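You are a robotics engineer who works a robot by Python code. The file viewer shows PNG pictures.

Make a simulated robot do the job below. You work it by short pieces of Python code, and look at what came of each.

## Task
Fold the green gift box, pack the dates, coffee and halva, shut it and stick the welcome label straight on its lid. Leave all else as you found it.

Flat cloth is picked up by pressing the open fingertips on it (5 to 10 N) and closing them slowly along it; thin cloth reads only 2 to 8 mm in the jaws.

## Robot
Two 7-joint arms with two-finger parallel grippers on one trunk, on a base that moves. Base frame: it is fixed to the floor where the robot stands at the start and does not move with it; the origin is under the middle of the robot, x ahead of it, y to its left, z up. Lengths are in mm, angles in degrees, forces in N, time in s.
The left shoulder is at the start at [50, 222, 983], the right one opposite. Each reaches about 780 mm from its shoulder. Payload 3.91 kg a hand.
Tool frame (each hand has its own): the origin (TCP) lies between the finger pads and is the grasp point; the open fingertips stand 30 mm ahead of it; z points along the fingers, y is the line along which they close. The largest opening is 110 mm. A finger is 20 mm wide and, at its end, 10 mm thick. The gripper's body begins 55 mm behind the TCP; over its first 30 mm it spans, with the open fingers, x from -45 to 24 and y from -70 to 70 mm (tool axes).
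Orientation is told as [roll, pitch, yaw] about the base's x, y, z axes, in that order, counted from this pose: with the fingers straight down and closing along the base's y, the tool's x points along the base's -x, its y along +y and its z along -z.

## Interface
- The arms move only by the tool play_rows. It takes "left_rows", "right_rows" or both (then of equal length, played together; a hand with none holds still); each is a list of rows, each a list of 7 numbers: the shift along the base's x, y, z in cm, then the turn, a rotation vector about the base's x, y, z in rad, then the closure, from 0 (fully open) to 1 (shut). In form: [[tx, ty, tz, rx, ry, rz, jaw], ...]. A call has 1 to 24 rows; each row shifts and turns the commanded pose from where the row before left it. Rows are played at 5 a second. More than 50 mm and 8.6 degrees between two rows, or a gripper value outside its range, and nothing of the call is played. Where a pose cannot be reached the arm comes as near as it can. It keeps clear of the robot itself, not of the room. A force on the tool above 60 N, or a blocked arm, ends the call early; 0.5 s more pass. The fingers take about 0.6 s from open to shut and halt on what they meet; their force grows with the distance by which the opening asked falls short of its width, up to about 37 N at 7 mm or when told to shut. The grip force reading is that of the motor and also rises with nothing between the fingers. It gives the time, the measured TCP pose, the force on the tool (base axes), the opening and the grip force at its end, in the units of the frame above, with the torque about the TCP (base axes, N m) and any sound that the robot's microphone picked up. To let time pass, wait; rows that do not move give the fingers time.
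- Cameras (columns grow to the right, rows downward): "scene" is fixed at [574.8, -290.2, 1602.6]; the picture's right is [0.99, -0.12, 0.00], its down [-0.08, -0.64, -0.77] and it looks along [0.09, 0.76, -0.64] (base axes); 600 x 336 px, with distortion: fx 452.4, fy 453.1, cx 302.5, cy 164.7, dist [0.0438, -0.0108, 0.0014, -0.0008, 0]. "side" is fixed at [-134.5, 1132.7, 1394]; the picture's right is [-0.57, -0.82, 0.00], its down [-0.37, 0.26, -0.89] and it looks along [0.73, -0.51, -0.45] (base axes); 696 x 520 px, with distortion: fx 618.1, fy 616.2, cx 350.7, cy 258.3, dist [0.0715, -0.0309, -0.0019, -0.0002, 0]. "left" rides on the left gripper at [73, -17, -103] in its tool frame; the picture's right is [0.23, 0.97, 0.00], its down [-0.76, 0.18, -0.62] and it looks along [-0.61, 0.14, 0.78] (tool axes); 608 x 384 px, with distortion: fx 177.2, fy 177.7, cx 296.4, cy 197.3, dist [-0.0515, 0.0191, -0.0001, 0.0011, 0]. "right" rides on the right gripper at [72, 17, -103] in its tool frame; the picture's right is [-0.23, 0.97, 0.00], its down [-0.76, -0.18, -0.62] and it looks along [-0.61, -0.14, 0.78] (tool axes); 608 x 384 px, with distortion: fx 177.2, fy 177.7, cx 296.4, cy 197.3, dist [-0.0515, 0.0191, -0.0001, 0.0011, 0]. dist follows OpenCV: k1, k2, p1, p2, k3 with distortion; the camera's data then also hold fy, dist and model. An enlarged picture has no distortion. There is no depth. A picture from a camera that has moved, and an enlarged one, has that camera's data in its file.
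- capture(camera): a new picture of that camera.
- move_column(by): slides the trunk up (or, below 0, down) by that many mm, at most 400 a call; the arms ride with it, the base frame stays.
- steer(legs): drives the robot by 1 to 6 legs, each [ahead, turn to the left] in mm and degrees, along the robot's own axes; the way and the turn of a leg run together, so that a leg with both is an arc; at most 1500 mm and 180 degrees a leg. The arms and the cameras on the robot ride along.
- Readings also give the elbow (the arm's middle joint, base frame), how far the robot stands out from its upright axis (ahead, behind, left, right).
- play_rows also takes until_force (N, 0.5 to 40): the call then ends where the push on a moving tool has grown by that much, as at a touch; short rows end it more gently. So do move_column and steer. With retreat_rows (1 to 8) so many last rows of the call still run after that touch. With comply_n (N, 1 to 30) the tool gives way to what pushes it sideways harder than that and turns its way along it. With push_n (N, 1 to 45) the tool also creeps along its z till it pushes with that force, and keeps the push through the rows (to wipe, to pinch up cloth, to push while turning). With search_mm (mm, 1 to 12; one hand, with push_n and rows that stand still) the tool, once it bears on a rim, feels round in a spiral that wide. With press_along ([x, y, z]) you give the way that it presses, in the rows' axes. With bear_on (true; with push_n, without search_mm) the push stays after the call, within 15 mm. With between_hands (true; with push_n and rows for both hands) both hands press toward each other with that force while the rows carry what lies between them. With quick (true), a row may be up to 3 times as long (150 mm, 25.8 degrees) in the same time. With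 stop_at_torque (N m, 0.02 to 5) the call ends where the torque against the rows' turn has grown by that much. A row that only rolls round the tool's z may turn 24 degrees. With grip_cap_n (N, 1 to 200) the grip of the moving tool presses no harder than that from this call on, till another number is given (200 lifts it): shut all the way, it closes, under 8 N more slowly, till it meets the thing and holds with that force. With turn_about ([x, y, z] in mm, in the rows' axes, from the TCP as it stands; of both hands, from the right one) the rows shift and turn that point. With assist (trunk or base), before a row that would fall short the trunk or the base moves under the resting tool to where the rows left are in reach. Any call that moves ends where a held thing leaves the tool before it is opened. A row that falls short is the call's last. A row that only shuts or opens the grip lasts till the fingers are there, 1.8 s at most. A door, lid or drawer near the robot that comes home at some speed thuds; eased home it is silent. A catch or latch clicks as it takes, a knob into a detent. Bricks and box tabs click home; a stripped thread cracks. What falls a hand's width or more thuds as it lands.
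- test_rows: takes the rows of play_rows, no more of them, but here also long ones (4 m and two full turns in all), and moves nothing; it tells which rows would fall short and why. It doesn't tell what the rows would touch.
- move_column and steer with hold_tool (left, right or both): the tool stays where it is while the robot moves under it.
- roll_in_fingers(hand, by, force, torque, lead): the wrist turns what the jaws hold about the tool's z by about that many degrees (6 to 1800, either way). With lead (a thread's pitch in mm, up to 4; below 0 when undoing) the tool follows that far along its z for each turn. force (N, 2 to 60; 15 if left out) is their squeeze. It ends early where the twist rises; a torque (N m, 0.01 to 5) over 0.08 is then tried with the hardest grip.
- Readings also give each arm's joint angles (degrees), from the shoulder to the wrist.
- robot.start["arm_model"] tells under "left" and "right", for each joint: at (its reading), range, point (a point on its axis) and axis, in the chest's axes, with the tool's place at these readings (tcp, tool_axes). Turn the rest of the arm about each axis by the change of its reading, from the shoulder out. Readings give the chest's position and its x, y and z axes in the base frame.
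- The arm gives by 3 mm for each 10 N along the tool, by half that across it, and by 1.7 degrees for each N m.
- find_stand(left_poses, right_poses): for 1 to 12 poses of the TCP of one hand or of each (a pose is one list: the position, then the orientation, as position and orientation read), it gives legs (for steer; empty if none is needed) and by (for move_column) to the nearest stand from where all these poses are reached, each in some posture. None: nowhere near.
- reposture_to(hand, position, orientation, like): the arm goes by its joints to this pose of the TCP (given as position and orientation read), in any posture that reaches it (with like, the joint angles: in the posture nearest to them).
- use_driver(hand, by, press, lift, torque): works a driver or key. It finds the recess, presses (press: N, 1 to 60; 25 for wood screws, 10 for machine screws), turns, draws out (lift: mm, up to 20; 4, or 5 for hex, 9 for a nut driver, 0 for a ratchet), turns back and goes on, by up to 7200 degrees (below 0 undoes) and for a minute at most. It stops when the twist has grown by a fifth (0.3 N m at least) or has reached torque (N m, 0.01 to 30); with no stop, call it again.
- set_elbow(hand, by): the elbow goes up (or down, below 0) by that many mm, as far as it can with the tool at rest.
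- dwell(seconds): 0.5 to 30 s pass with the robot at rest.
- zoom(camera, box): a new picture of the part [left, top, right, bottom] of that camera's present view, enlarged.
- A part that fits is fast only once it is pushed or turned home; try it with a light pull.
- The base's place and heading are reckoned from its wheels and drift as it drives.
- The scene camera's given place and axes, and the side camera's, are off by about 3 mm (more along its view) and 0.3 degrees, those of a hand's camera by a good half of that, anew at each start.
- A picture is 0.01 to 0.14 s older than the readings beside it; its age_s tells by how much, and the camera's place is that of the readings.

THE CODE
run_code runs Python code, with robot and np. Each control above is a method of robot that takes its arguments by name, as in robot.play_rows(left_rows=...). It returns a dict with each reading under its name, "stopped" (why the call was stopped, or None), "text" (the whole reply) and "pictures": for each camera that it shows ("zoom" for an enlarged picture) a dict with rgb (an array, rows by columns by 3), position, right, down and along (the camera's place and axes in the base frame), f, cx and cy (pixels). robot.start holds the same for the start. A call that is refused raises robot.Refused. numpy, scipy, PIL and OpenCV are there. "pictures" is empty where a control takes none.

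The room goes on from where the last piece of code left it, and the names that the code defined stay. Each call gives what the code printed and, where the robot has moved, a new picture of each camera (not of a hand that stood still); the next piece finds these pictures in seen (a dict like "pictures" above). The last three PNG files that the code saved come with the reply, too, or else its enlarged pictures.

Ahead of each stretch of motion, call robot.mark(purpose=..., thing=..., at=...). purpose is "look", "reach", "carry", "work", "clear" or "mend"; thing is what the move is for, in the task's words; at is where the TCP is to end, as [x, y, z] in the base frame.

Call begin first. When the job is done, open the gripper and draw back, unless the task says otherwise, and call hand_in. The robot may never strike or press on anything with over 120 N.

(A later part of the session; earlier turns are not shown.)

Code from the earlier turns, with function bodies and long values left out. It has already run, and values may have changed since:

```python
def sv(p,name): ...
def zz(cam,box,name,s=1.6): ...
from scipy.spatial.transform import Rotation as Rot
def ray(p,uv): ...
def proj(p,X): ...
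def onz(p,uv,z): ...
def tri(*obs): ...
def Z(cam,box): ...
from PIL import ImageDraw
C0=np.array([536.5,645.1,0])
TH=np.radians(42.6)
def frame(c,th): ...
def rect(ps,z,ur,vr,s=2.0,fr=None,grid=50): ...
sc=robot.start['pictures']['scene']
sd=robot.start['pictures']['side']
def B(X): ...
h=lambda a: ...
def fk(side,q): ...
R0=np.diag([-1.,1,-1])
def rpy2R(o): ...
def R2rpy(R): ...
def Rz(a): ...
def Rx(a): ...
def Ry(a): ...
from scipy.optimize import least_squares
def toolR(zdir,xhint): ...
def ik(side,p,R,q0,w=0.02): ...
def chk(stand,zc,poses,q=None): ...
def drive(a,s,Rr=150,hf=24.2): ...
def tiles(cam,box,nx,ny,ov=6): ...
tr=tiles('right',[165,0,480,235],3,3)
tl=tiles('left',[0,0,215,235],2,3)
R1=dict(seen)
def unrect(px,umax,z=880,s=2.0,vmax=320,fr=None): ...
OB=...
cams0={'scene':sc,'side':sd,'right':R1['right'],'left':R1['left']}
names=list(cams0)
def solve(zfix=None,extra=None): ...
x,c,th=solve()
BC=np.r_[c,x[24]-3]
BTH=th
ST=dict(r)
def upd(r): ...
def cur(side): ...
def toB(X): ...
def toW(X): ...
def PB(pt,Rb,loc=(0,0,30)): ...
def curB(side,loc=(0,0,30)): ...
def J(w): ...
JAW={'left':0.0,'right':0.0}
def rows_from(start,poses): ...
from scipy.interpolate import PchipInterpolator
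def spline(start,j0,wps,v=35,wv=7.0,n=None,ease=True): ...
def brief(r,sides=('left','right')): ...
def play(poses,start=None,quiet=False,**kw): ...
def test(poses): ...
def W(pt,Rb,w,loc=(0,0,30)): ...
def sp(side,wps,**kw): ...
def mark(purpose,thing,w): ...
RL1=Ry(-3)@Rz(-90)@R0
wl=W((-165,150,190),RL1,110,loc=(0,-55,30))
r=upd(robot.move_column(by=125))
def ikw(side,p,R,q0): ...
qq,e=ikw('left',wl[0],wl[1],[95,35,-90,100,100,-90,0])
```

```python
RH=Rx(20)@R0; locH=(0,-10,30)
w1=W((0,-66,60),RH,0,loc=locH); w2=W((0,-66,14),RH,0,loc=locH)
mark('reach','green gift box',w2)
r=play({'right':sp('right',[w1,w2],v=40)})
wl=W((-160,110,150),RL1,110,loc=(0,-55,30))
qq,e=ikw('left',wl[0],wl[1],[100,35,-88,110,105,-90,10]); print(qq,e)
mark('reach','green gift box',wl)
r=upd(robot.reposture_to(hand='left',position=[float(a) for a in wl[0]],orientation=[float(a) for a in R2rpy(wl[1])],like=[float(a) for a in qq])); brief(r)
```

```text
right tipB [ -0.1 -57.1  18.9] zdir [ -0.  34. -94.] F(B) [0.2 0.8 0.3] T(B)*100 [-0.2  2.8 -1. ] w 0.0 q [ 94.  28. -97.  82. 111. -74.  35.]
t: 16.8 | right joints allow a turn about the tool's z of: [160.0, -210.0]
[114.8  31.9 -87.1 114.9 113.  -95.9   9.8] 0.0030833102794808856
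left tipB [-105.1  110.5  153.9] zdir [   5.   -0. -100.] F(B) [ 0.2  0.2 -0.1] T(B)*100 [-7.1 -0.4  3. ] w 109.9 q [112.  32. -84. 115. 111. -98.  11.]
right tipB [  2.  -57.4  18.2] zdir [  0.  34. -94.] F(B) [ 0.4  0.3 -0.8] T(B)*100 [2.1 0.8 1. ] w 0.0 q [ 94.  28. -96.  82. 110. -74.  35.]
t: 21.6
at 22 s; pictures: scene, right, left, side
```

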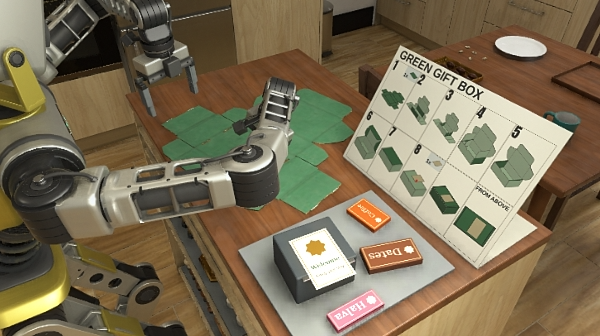

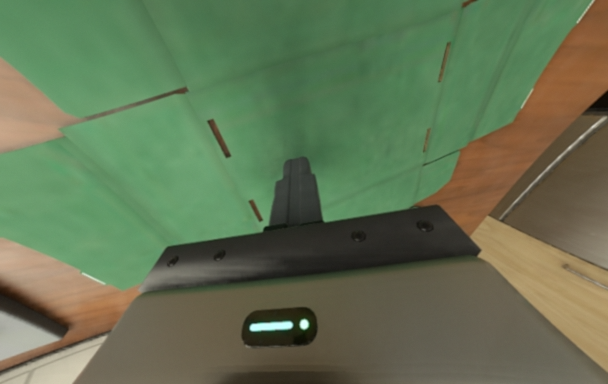

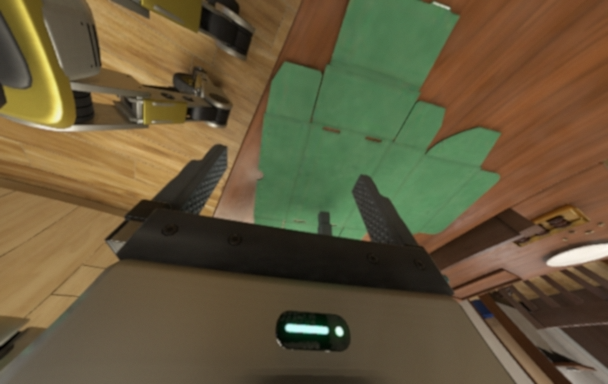

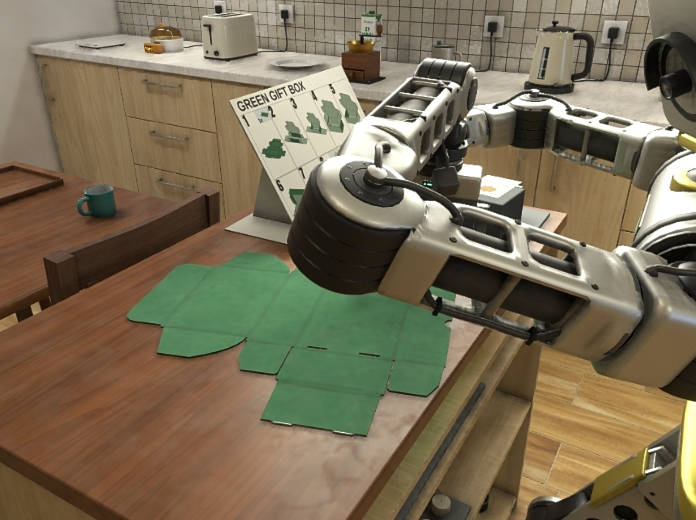

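```python
def still(side,n): return [[0.,0,0,0,0,0,JAW[side]]]*n
mark('work','green gift box',W((0,-66,3),RH,0,loc=locH))
r=upd(robot.play_rows(right_rows=[[0,0,-0.3,0,0,0,1.0]]*2+still('right',6),push_n=20,press_along=[0,0,-1],bear_on=True)); print(r['text'])
print(curB('right',locH)[0])
```

```text
t: 23.4
left_position: [387.7, 647.2, 1063.5]
left_orientation: [3.0, -0.1, -48.4]
left_contact_force: [0.1, -0.4, 0.0]
left_mean force: [0.23, -0.01, -0.04]
left_ft_torque: [0.03, -0.02, 0.01]
left_width: 109.9
left_grip_force: 0.0
left_joint angles: [111.5, 31.8, -83.9, 115.4, 111.3, -97.9, 10.9]
left_elbow: [220.6, 879.9, 1207.0]
right_position: [586.3, 587.0, 911.0]
right_orientation: [20.3, -0.2, 41.8]
right_contact_force: [-0.7, -4.5, 19.1]
right_mean force: [-1.1, -3.47, 17.11]
right_still pressing with: 20
right_ft_torque: [-0.12, 0.08, 0.03]
right_width: 0.0
right_grip_force: 29.1
right_joint angles: [91.9, 27.8, -96.6, 81.5, 109.1, -72.3, 34.8]
right_elbow: [560.6, 261.6, 1114.4]
right joints allow a turn about the tool's z of: [160.0, -210.0]
trunk travel left (down, up): [-350.0, 132.0]
robot x, y, heading: [114.2, 421.9, 26.4]
stands out: [559.0, 293.0, 421.0, 409.0]
chest position: [117.5, 422.6, 1108.6]
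chest axes: [[0.895, 0.4461, 0.0019], [-0.4461, 0.895, 0.0001], [-0.0016, -0.0009, 1.0]]
stops so far: 1
[  0.2 -66.2  -0.9]
at 23 s; pictures: scene, right, side
```

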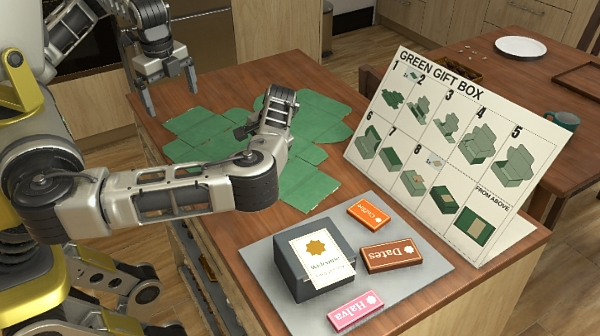

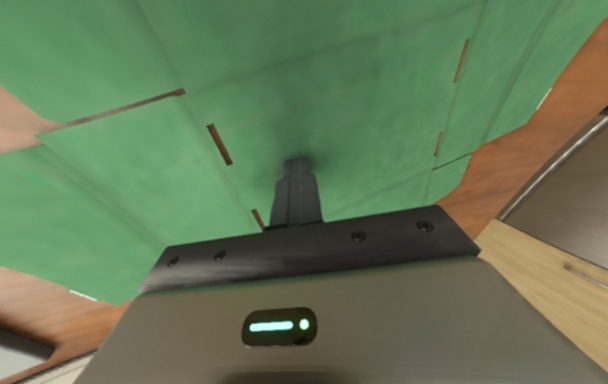

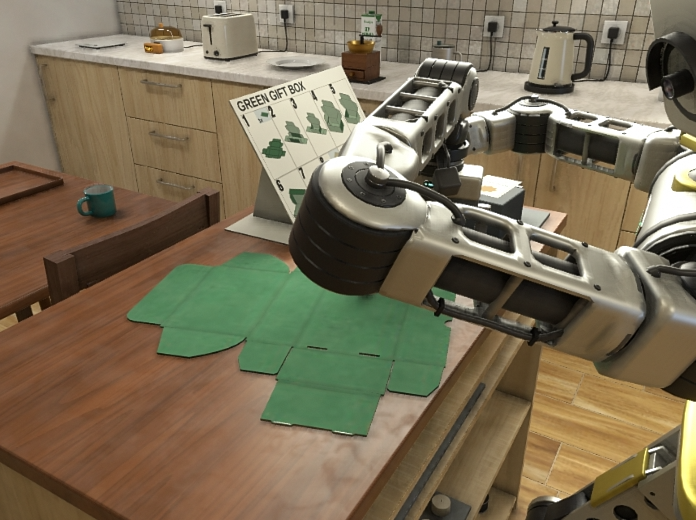

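```python
BC[2]=877.5
def outline():
    L=[]
    half=[(-144.7,11),(-144.7,110.3),(-143,110.3),(-140.5,152),(-127,177.3),(-78,177.3),(-74.5,173),(-74.5,110.3),(-73.2,112.8),(-73.2,187),(-69,187),(-65.7,264.3),(65.7,264.3),(69,187),(73.2,187),(73.2,112.8),(74.5,110.3),(74.5,173),(78,177.3),(127,177.3),(140.5,152),(143,110.3),(144.7,110.3),(144.7,102.3),(147,102.3),(156,126),(180,149),(206,165.6),(255.2,165.6),(277,102.3),(284,102.3),(284,97.3),(331,97.3),(345,92),(351.5,77)]
    L.append(half+[(u,-v) for u,v in half[::-1]])
    for su in(1,-1):
        for s_ in (1,-1): L.append([(su*23,s_*104.4),(su*53,s_*104.4),(su*53,s_*109.2),(su*23,s_*109.2),(su*23,s_*104.4)])
    return L
def rectB(ps,z,ur,vr,s=2.0,ol=True,grid=50):
    im=rect(ps,BC[2]+z,ur,vr,s,fr=frame([BC[0],BC[1],0],np.radians(BTH)),grid=grid); d=ImageDraw.Draw(im)
    if ol:
        for l in outline(): d.line([((vr[1]-v)*s,(ur[1]-u)*s) for u,v in l],fill=(255,0,255))
    return im
def cap(c): return robot.capture(camera=c)['pictures'][c]
tr=tiles('right',[0,0,608,300],4,3); tl=tiles('left',[240,0,510,235],3,3)
rectB([cap('right')]+tr,3,(-170,200),(-300,300)).save('a.png')
rectB([cap('left')]+tl,3,(-190,370),(-200,300)).save('b.png')
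```

```text
at 23 s; pictures: a.png, b.png
```

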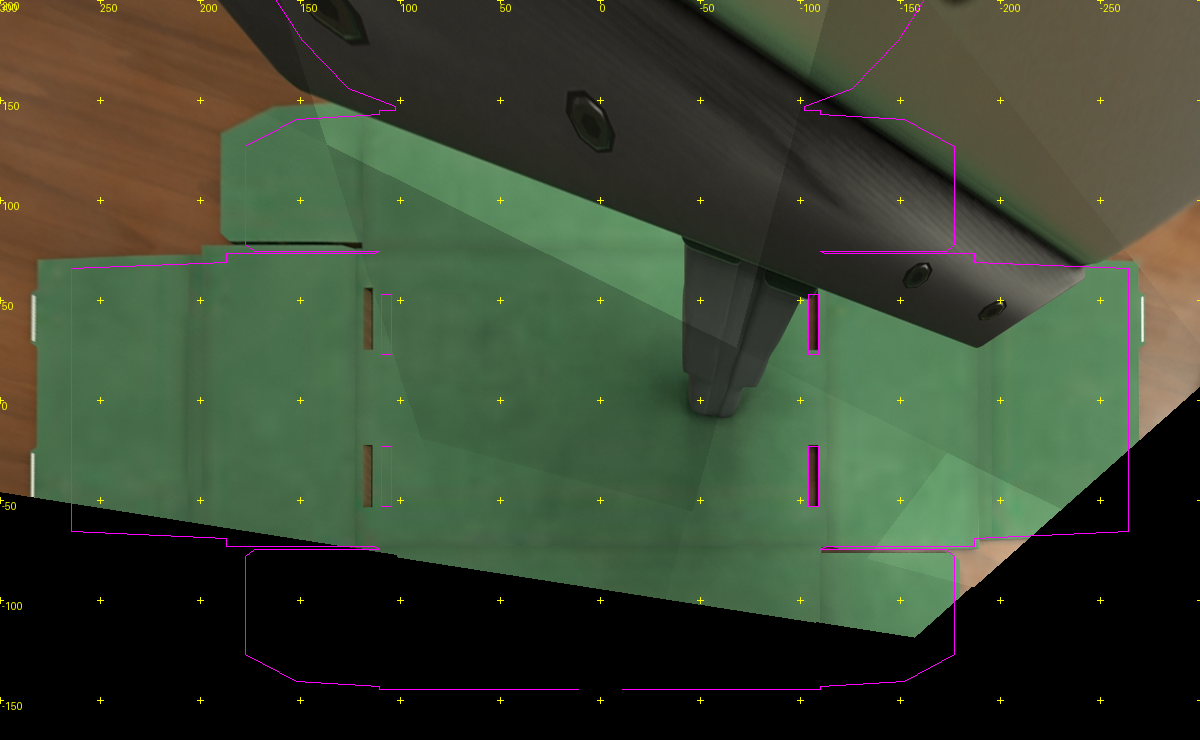

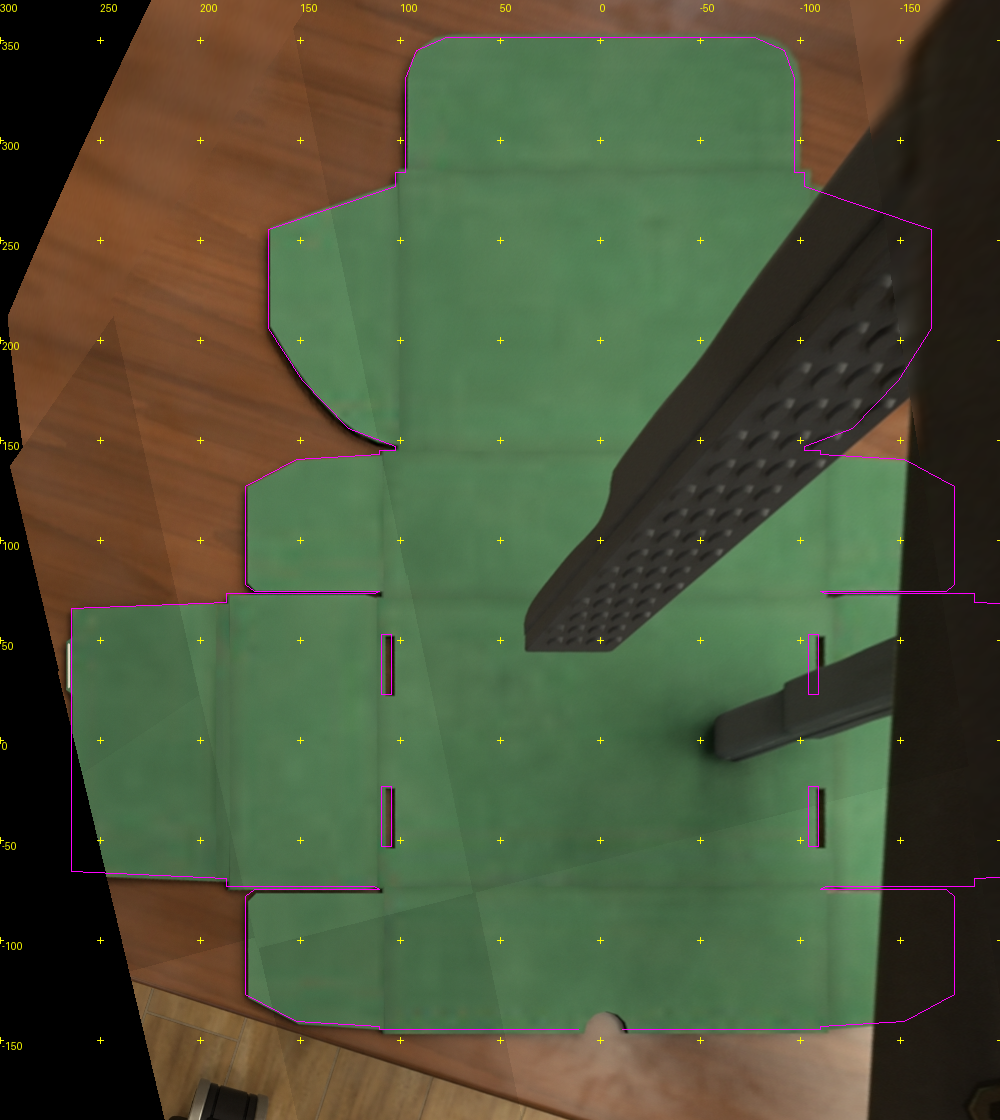

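```python
BC[2]=879.5
locB=(0,-55,30)
w1=W((-154,40,50),RL1,110,loc=locB); w2=W((-152,34,7),RL1,110,loc=locB)
ps=sp('left',[w1,w2],v=35); test({'left':ps})
mark('reach','green gift box front wall',w2)
r=play({'left':ps}); brief(r,('right',))
r=upd(robot.play_rows(left_rows=still('left',7),push_n=2.5,press_along=[0,0,-1])); brief(r); print(curB('left',locB)[0])
```

```text
every row is in reach
left tipB [-95.3  34.6   9.8] zdir [   5.   -0. -100.] F(B) [ 1.1  0.3 -0.1] T(B)*100 [ 2.2 -0.6  1. ] w 109.9 q [ 98.  18. -98. 108.  92. -83.  15.]
t: 25.8 | right_still pressing with: 20 | left joints allow a turn about the tool's z of: [180.0, -160.0]
right tipB [  0.2 -56.8   3.4] zdir [  0.  35. -94.] F(B) [-2.9 -2.1 20.1] T(B)*100 [-0.6 11.3  2. ] w 0.0 q [ 92.  28. -97.  82. 109. -72.  35.]
t: 25.8 | right_still pressing with: 20 | left joints allow a turn about the tool's z of: [180.0, -160.0]
left tipB [-95.   33.2   4.3] zdir [   5.   -0. -100.] F(B) [-0.1 -0.2  3.9] T(B)*100 [ 0.8 23.4 -2. ] w 109.9 q [ 97.  18. -99. 108.  92. -82.  15.]
right tipB [  0.3 -56.8   3.4] zdir [  0.  35. -94.] F(B) [-2.7 -1.6 19. ] T(B)*100 [-3.4  9.7  7. ] w 0.0 q [ 92.  28. -97.  82. 109. -72.  35.]
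t: 27.4 | left_mean force: [-0.18, -0.07, 0.15] | right_mean force: [-1.31, -3.73, 18.92] | right_still pressing with: 20 | left joints allow a turn about the tool's z of: [180.0, -160.0]
[-150.    33.     1.5]
at 27 s; pictures: scene, left, side
```

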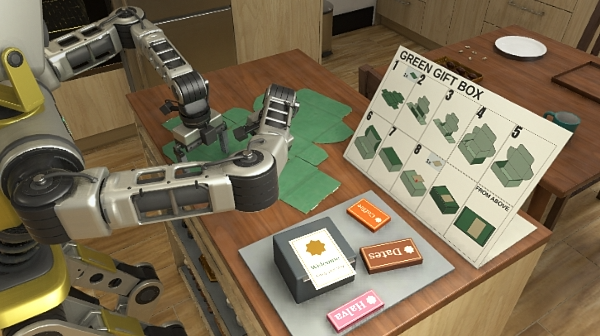

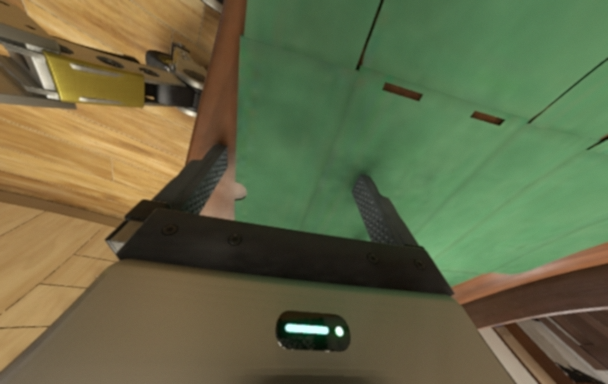

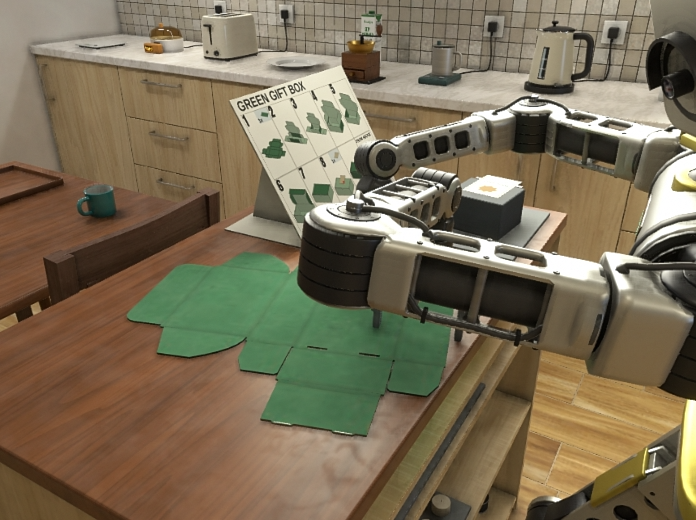

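```python
BC[2]=880.5
def dB(v): return Rz(BTH)@np.array(v,float)
def rowB(d,j,rv=(0,0,0)): return [float(a) for a in np.r_[dB(d)/10,dB(np.radians(rv)),j]]
mark('work','green gift box front wall',W((-144,33,0),RL1,110,loc=locB))
r=upd(robot.play_rows(left_rows=[rowB((2,0,0.5),0),rowB((2,0,0),0)]+still('left',4),push_n=4,press_along=[float(a) for a in dB((1,0,0))])); brief(r); print(curB('left',locB)[0])
zz('left',[170,110,290,200],'a.png',1.5)
```

```text
left tipB [-89.7  33.    2.5] zdir [   5.   -0. -100.] F(B) [-3.8  0.3  0.7] T(B)*100 [-2.3 15.5  3. ] w 109.9 q [ 97.  18. -99. 106.  92. -82.  14.]
right tipB [  0.3 -56.8   2.4] zdir [  1.  35. -94.] F(B) [-3.1 -2.3 19. ] T(B)*100 [-1.7  5.6  1. ] w 0.0 q [ 92.  28. -97.  82. 109. -72.  35.]
t: 29.0 | left_mean force: [-1.09, -1.58, 1.0] | right_mean force: [-0.85, -3.0, 18.82] | right_still pressing with: 20 | left joints allow a turn about the tool's z of: [180.0, -160.0]
[-144.7   32.7   -0.2]
at 29 s; pictures: scene, left, side, a.png
```

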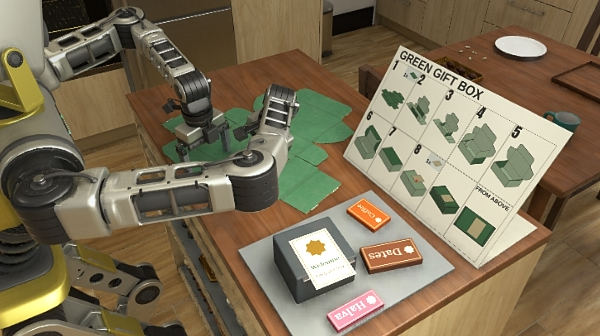

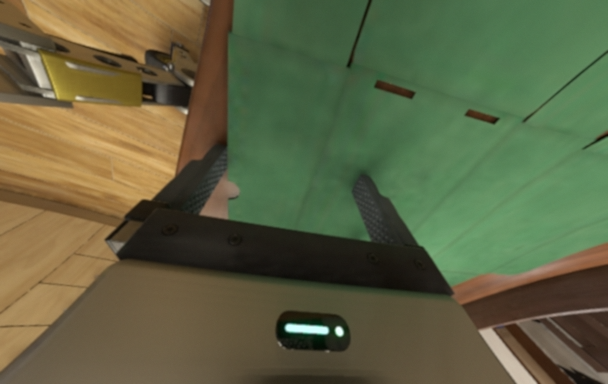

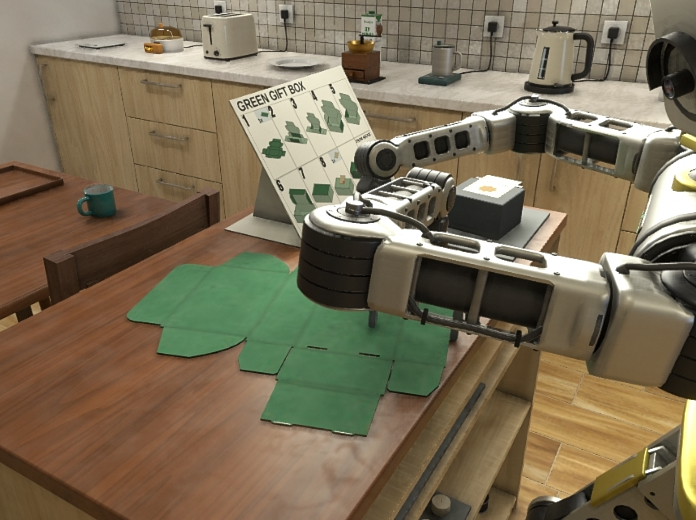

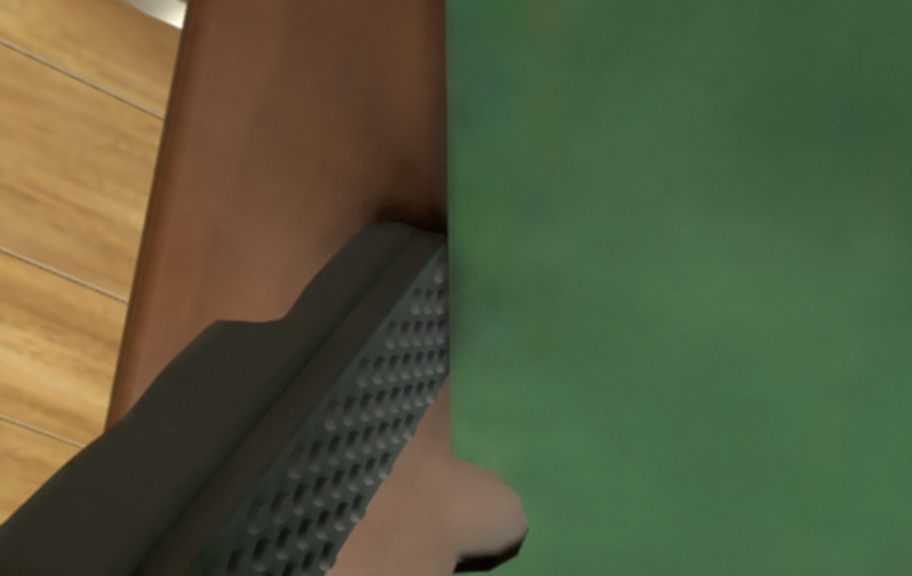

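```python
locC=(0,-55,28.5)
p0,Rb0=curB('left',locC)
ths=[1.5,4,7,11,15,20,25,30,35,40,45]
ps=[W((p0[0]+73*(1-np.cos(np.radians(t))),p0[1]+t*0.3,p0[2]+73*np.sin(np.radians(t))),Ry(-12*t/45)@Rb0,110,loc=locC) for t in ths]
mark('work','green gift box front wall',ps[-1])
r=play({'left':ps},push_n=4,press_along=[float(a) for a in dB((1,0,0))]); print(curB('left',locC)[0], toB(ps[-1][0]+ps[-1][1]@np.array(locC)))
```

```text
left tipB [-57.5  48.   65.7] zdir [ 26.   0. -97.] F(B) [-0.4  1.  -0.5] T(B)*100 [ 2.2 -0.6  0. ] w 109.9 q [105.  20. -96. 110.  89. -88.  15.]
t: 31.7 | right_still pressing with: 20 | left joints allow a turn about the tool's z of: [180.0, -150.0]
[-111.    47.9   52.9] [-123.4   46.2   53. ]
at 32 s; pictures: scene, left, side
```

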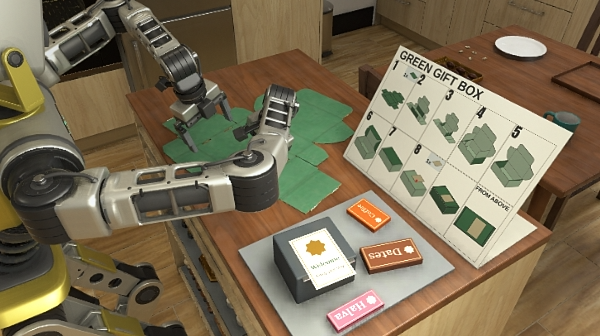

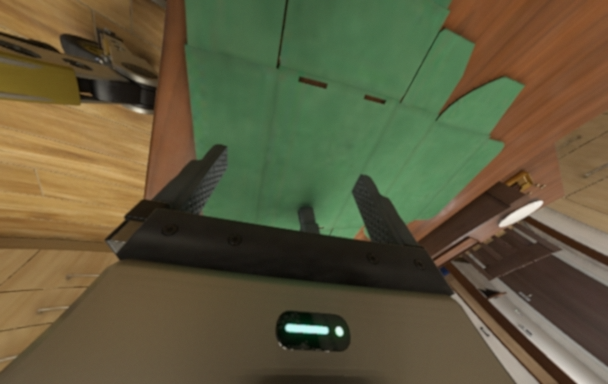

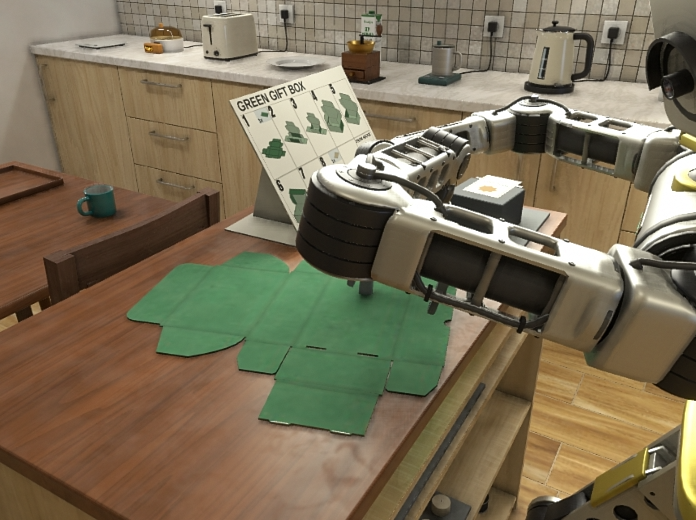

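```python
zz('side',[340,290,480,410],'a.png',1.4)
tl=tiles('left',[150,0,540,235],4,3)
rectB([cap('left')]+tl,3,(-190,370),(-200,300)).save('b.png')
tr=tiles('right',[0,0,608,300],4,3)
zz('right',[150,0,520,200],'c.png',2)
```

```text
at 32 s; pictures: a.png, b.png, c.png
```

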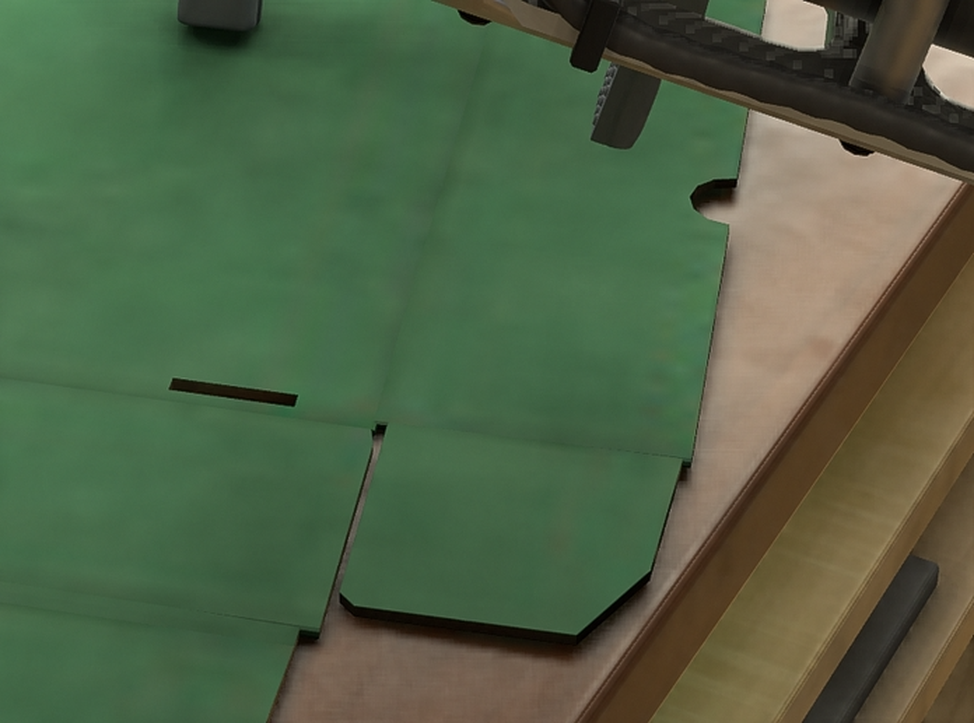

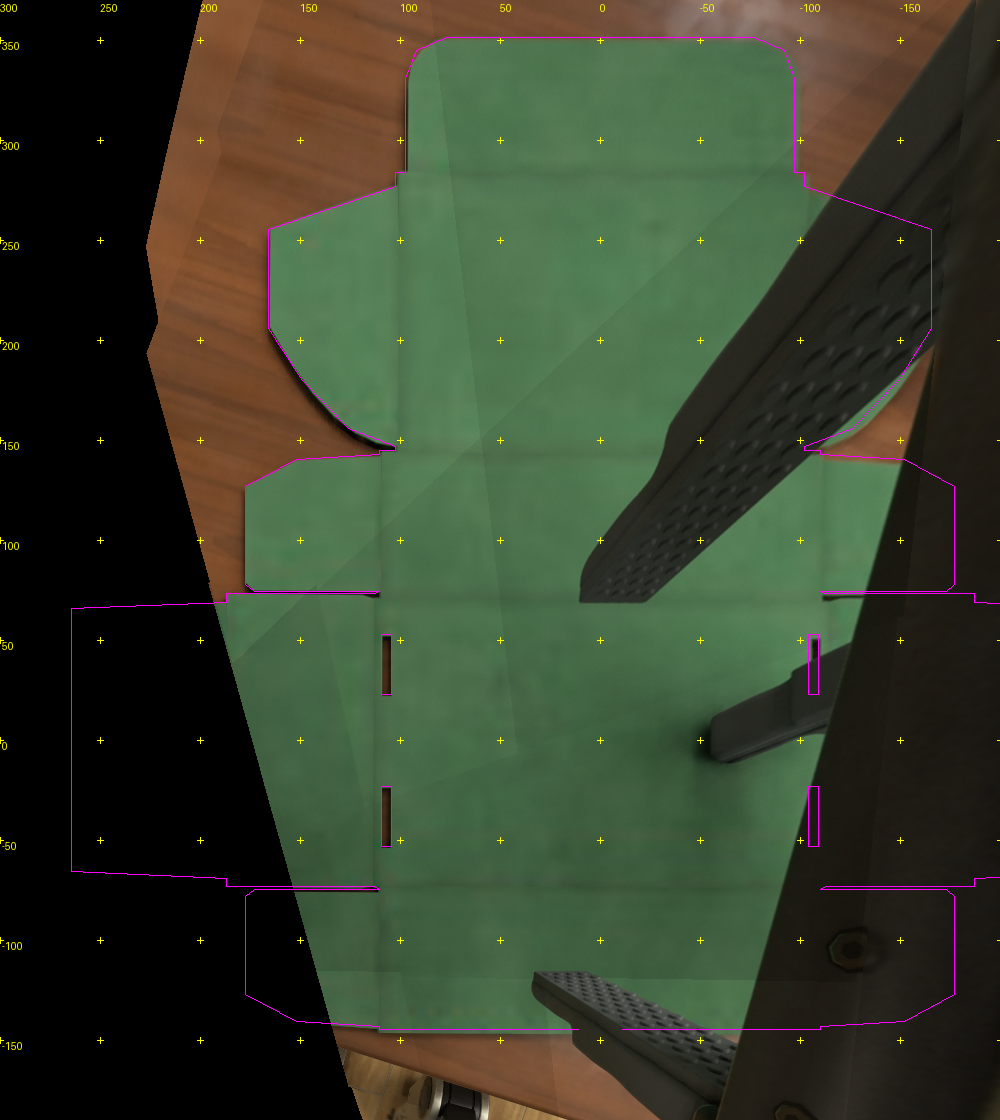

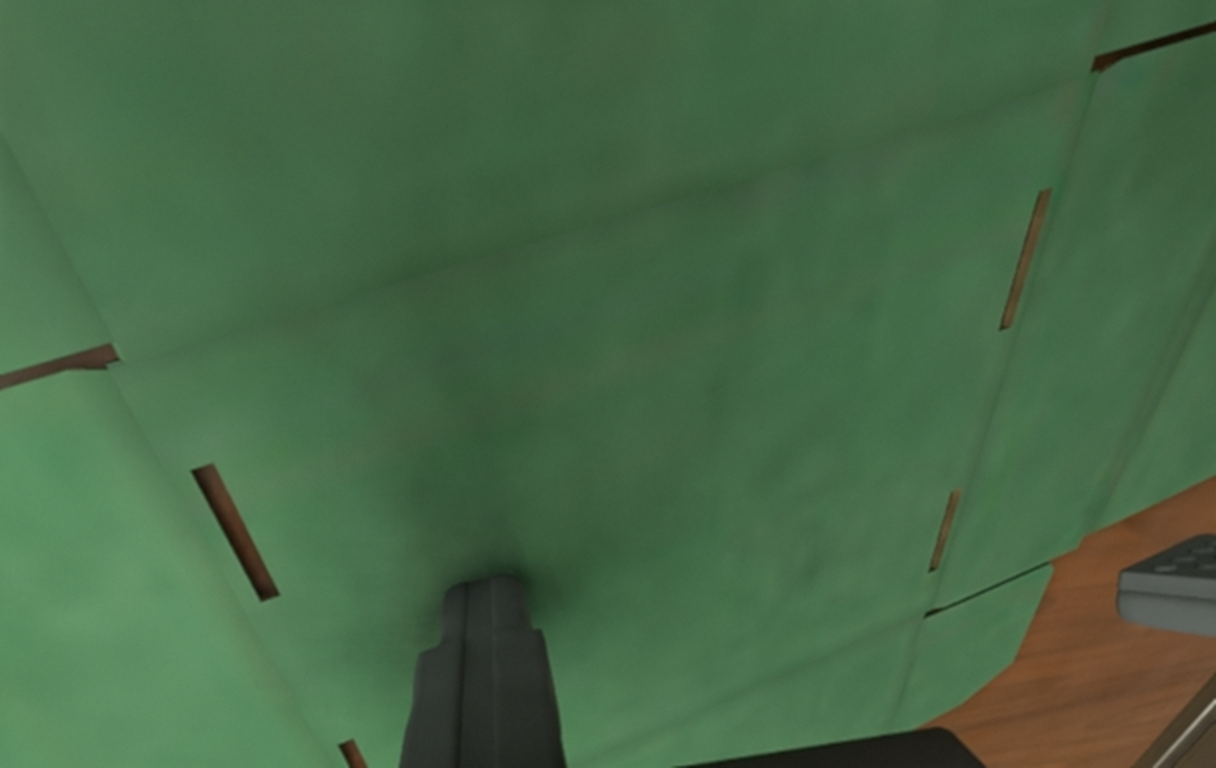

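```python
w1=W((-148,28,28),Ry(-7)@Rz(-90)@R0,110,loc=locB); w2=W((-151,24,4),Ry(-2.6)@Rz(-90)@R0,110,loc=locB)
mark('mend','green gift box front wall',w2)
r=play({'left':sp('left',[w1,w2],v=25)})
r=upd(robot.play_rows(left_rows=still('left',7),push_n=2,press_along=[0,0,-1])); brief(r,('left',)); print(curB('left',locB)[0])
r=upd(robot.play_rows(left_rows=[rowB((0,0,0.3),1.0)]+[[0.,0,0,0,0,0,1.0]]*3,grip_cap_n=2.5)); JAW['left']=1.0; brief(r); print(ST['left_grip_force'],curB('left',(0,-ST['left_width']/2,30))[0])
```

```text
left tipB [-96.2  22.2   5.7] zdir [   5.   -0. -100.] F(B) [0.2 0.2 0.3] T(B)*100 [-2.8 -0.2 -3. ] w 109.9 q [ 96.  16. -97. 105.  92. -84.  15.]
t: 32.9 | right_still pressing with: 20 | left joints allow a turn about the tool's z of: [180.0, -160.0]
left tipB [-94.9  23.    4.1] zdir [   5.   -0. -100.] F(B) [ 1.2 -0.9  2.7] T(B)*100 [-3.6 14.   7. ] w 109.8 q [ 96.  16. -97. 105.  91. -84.  15.]
t: 34.5 | left_mean force: [0.26, 0.08, 0.9] | right_mean force: [0.67, -1.98, 20.26] | right_still pressing with: 20 | left joints allow a turn about the tool's z of: [180.0, -160.0]
[-149.9   22.6    1.5]
left tipB [-94.8  22.2   1.5] zdir [   4.   -0. -100.] F(B) [-3.8  0.3  1. ] T(B)*100 [ 0.5 17.  -1. ] w 92.8 q [ 96.  16. -97. 105.  92. -84.  14.]
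right tipB [  0.9 -57.3   3.6] zdir [  1.  35. -94.] F(B) [-0.5 -2.1 20. ] T(B)*100 [-2.7 -1.6  1. ] w 0.0 q [ 92.  28. -97.  82. 109. -72.  35.]
t: 40.3 | left_mean force: [-2.16, -2.17, 0.71] | right_mean force: [1.23, -1.09, 20.17] | right_still pressing with: 20 | left joints allow a turn about the tool's z of: [180.0, -160.0]
2.0 [-141.2   22.1   -0.3]
at 40 s; pictures: scene, left, side
```

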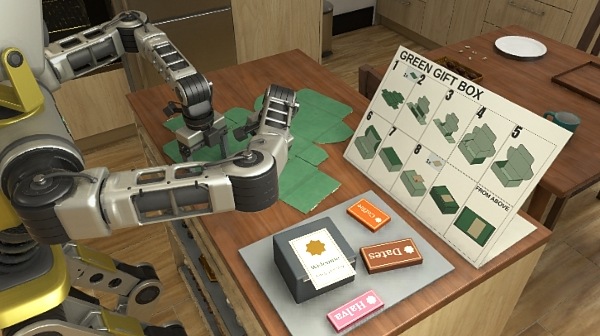

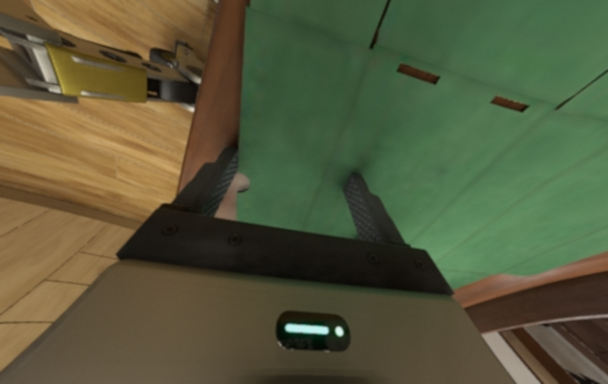

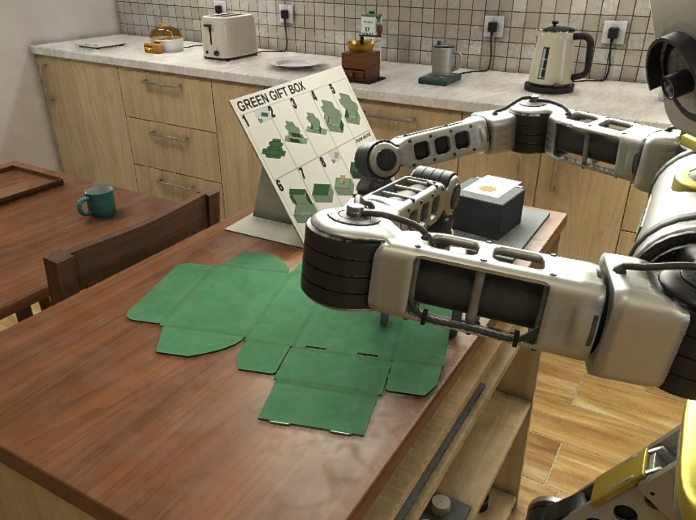

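```python
zz('left',[190,110,290,200],'a.png',1.5)
mark('work','green gift box front wall',(cur('left')[0]+[0,0,14],))
r=upd(robot.play_rows(left_rows=[rowB((0.1,0,1),1.0),rowB((0.2,0,2),1.0),rowB((0.3,0,3),1.0),rowB((0.4,0,4),1.0),rowB((0.6,0,4),1.0)])); brief(r,('left',)); print(ST['left_grip_force'],curB('left',(0,-ST['left_width']/2,30))[0])
zz('left',[190,110,290,200],'b.png',1.5)
zz('side',[370,290,480,410],'c.png',1.4)
```

```text
left tipB [-96.3  23.   13.7] zdir [   4.   -0. -100.] F(B) [-3.7  0.5 -1.9] T(B)*100 [ 3.2  6.5 -3. ] w 88.5 q [ 96.  16. -96. 105.  93. -85.  14.]
t: 43.9 | right_still pressing with: 20 | left joints allow a turn about the tool's z of: [180.0, -160.0]
2.3 [-140.5   23.2   11.8]
at 45 s; pictures: scene, left, side, a.png, b.png, c.png
```

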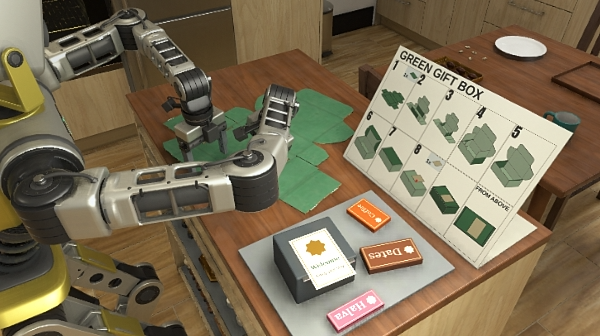

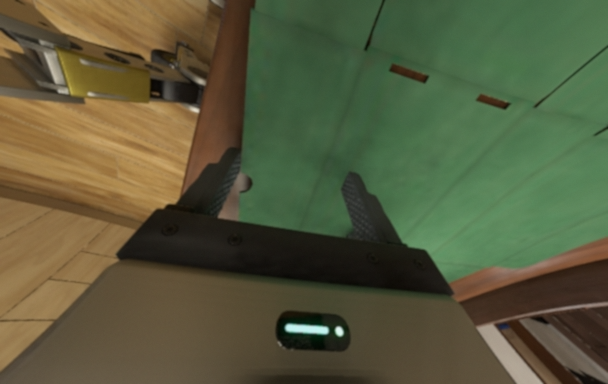

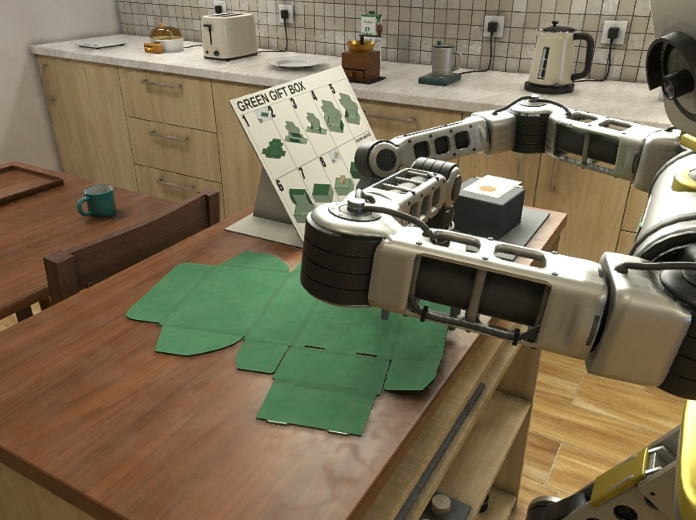

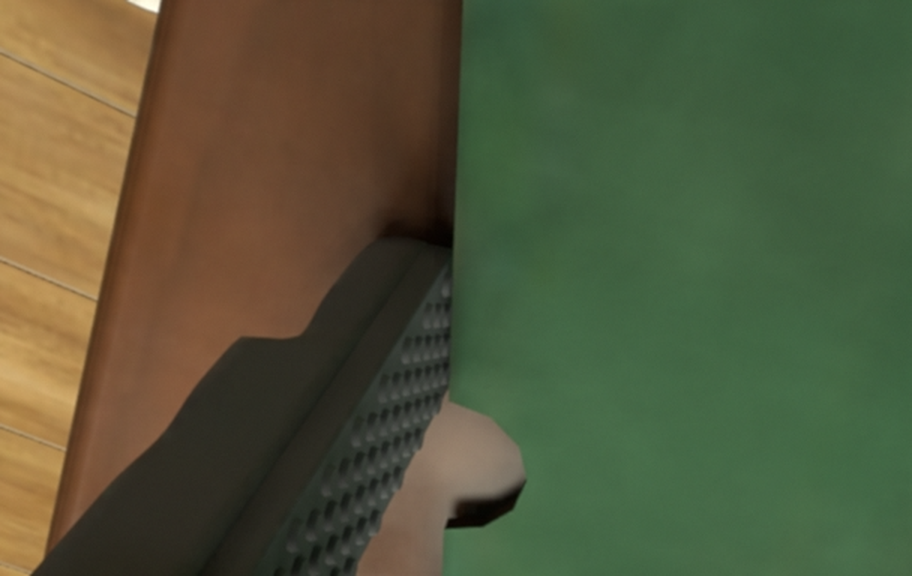

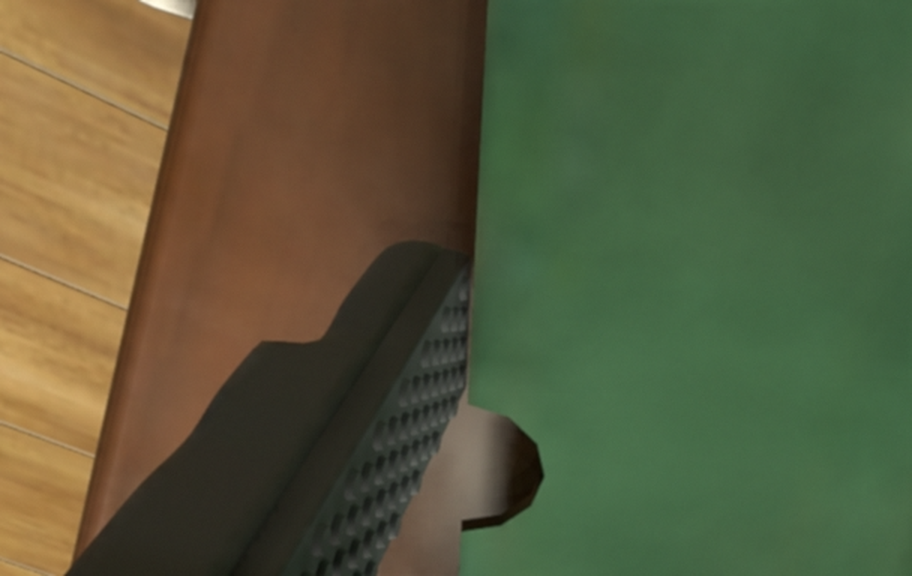

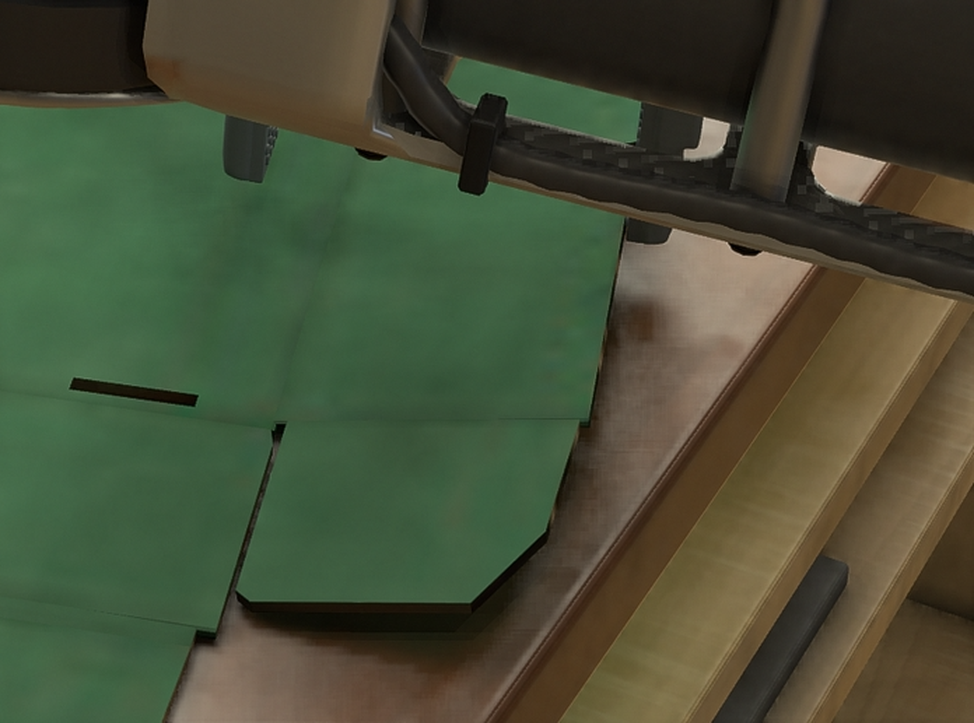

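```python
ths=np.radians([9,14,20,27,34,40,44]); rows=[]
for a,b in zip(ths[:-1],ths[1:]): rows.append(rowB((72*(np.cos(a)-np.cos(b))+0.8,1.5,72*(np.sin(b)-np.sin(a))),1.0))
mark('work','green gift box front wall',(cur('left')[0]+10*np.array(rows)[:,:3].sum(0),))
r=upd(robot.play_rows(left_rows=rows,grip_cap_n=3)); brief(r,('left',)); print(ST['left_grip_force'],curB('left',(0,-ST['left_width']/2,30))[0])
zz('left',[190,90,330,200],'b.png',1.5)
zz('side',[340,270,480,410],'c.png',1.4)
```

```text
left tipB [-69.5  33.   53.8] zdir [   5.   -0. -100.] F(B) [ 0.7 -0.1 -0.3] T(B)*100 [0. 0. 3.] w 73.0 q [100.  19. -92. 102.  97. -89.   8.]
t: 46.4 | right_still pressing with: 20 | left joints allow a turn about the tool's z of: [180.0, -200.0]
0.1 [-105.9   33.1   52.2]
at 47 s; pictures: scene, left, side, b.png, c.png
```

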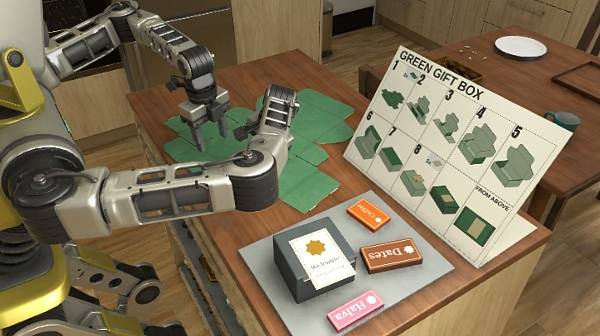

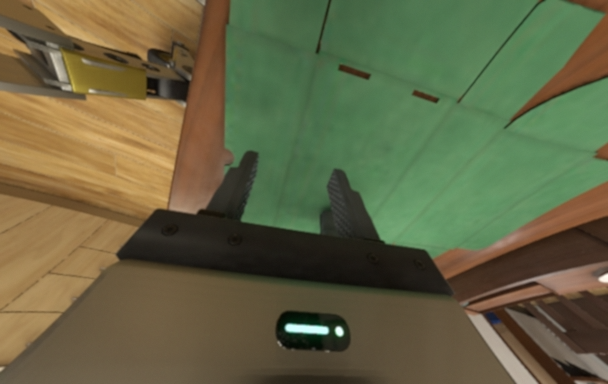

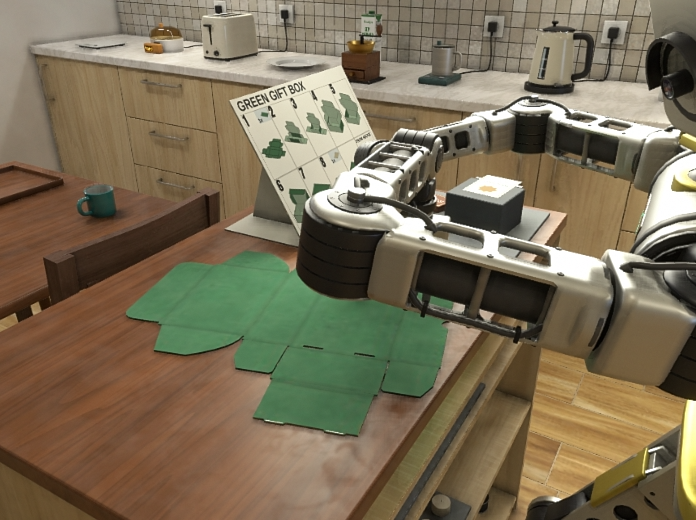

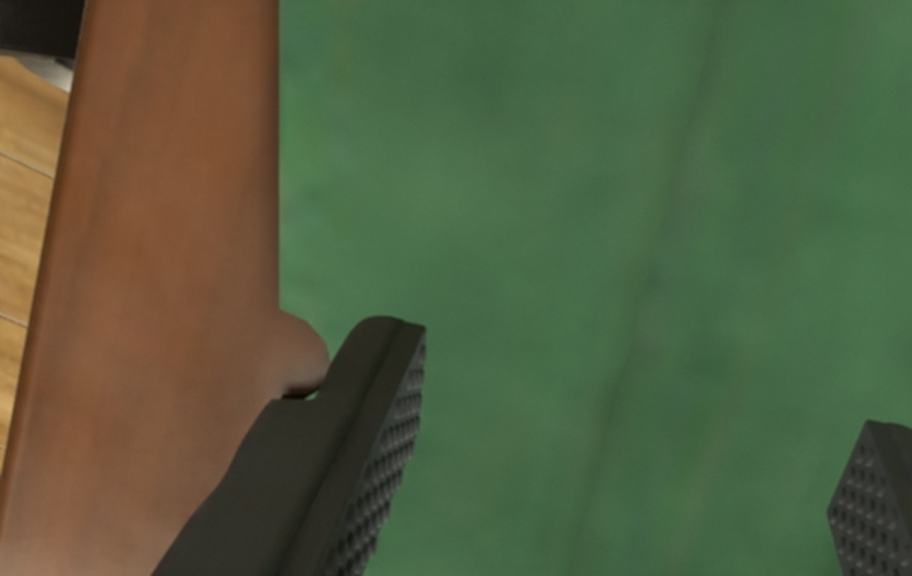

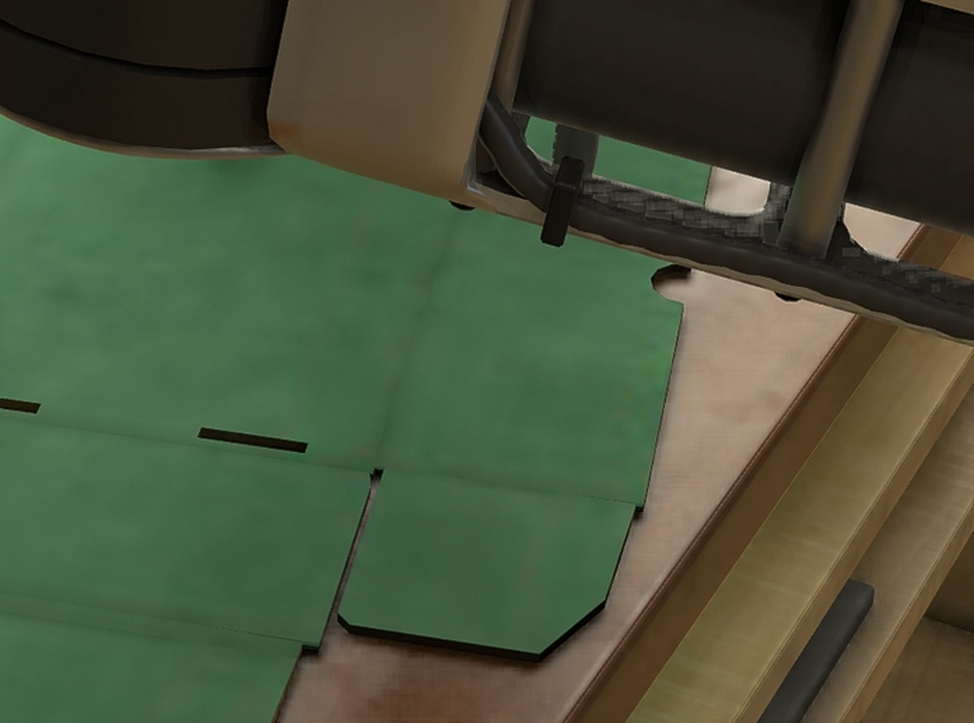

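```python
mark('work','green gift box',(cur('right')[0]+[-76,-38,0],))
r=upd(robot.play_rows(right_rows=[[0,0,0.2,0,0,0,1.0]]+still('right',3),push_n=9,press_along=[0,0,-1],bear_on=True)); brief(r,('right',)); print(curB('right',locH)[0])
r=upd(robot.steer(legs=[[-88,0]])); brief(r); print(r['robot x, y, heading'])
```

```text
right tipB [  2.3 -56.5   5.1] zdir [  1.  35. -94.] F(B) [2.9 0.9 8.5] T(B)*100 [  5.7 -13.1  -1. ] w 0.0 q [ 92.  28. -96.  82. 109. -72.  35.]
t: 48.5 | left_mean force: [-0.1, 0.01, 0.11] | right_mean force: [1.56, 2.56, 9.86] | right_still pressing with: 9 | right joints allow a turn about the tool's z of: [160.0, -210.0]
[  2.3 -65.8   1.6]
left tipB [-152.    55.8   52.1] zdir [   4.    0. -100.] F(B) [-0.2  0.4  0.1] T(B)*100 [-2.9  1.3  0. ] w 13.6 q [100.  19. -92. 102.  97. -89.   9.]
right tipB [-84.  -33.3   4. ] zdir [ -0.  34. -94.] F(B) [-3.9 -0.8  9. ] T(B)*100 [-0.8 14.1  1. ] w 0.0 q [ 92.  28. -96.  82. 109. -73.  35.]
t: 50.4
[42.3, 383.1, 26.5]
at 51 s; pictures: scene, right, left, side
```

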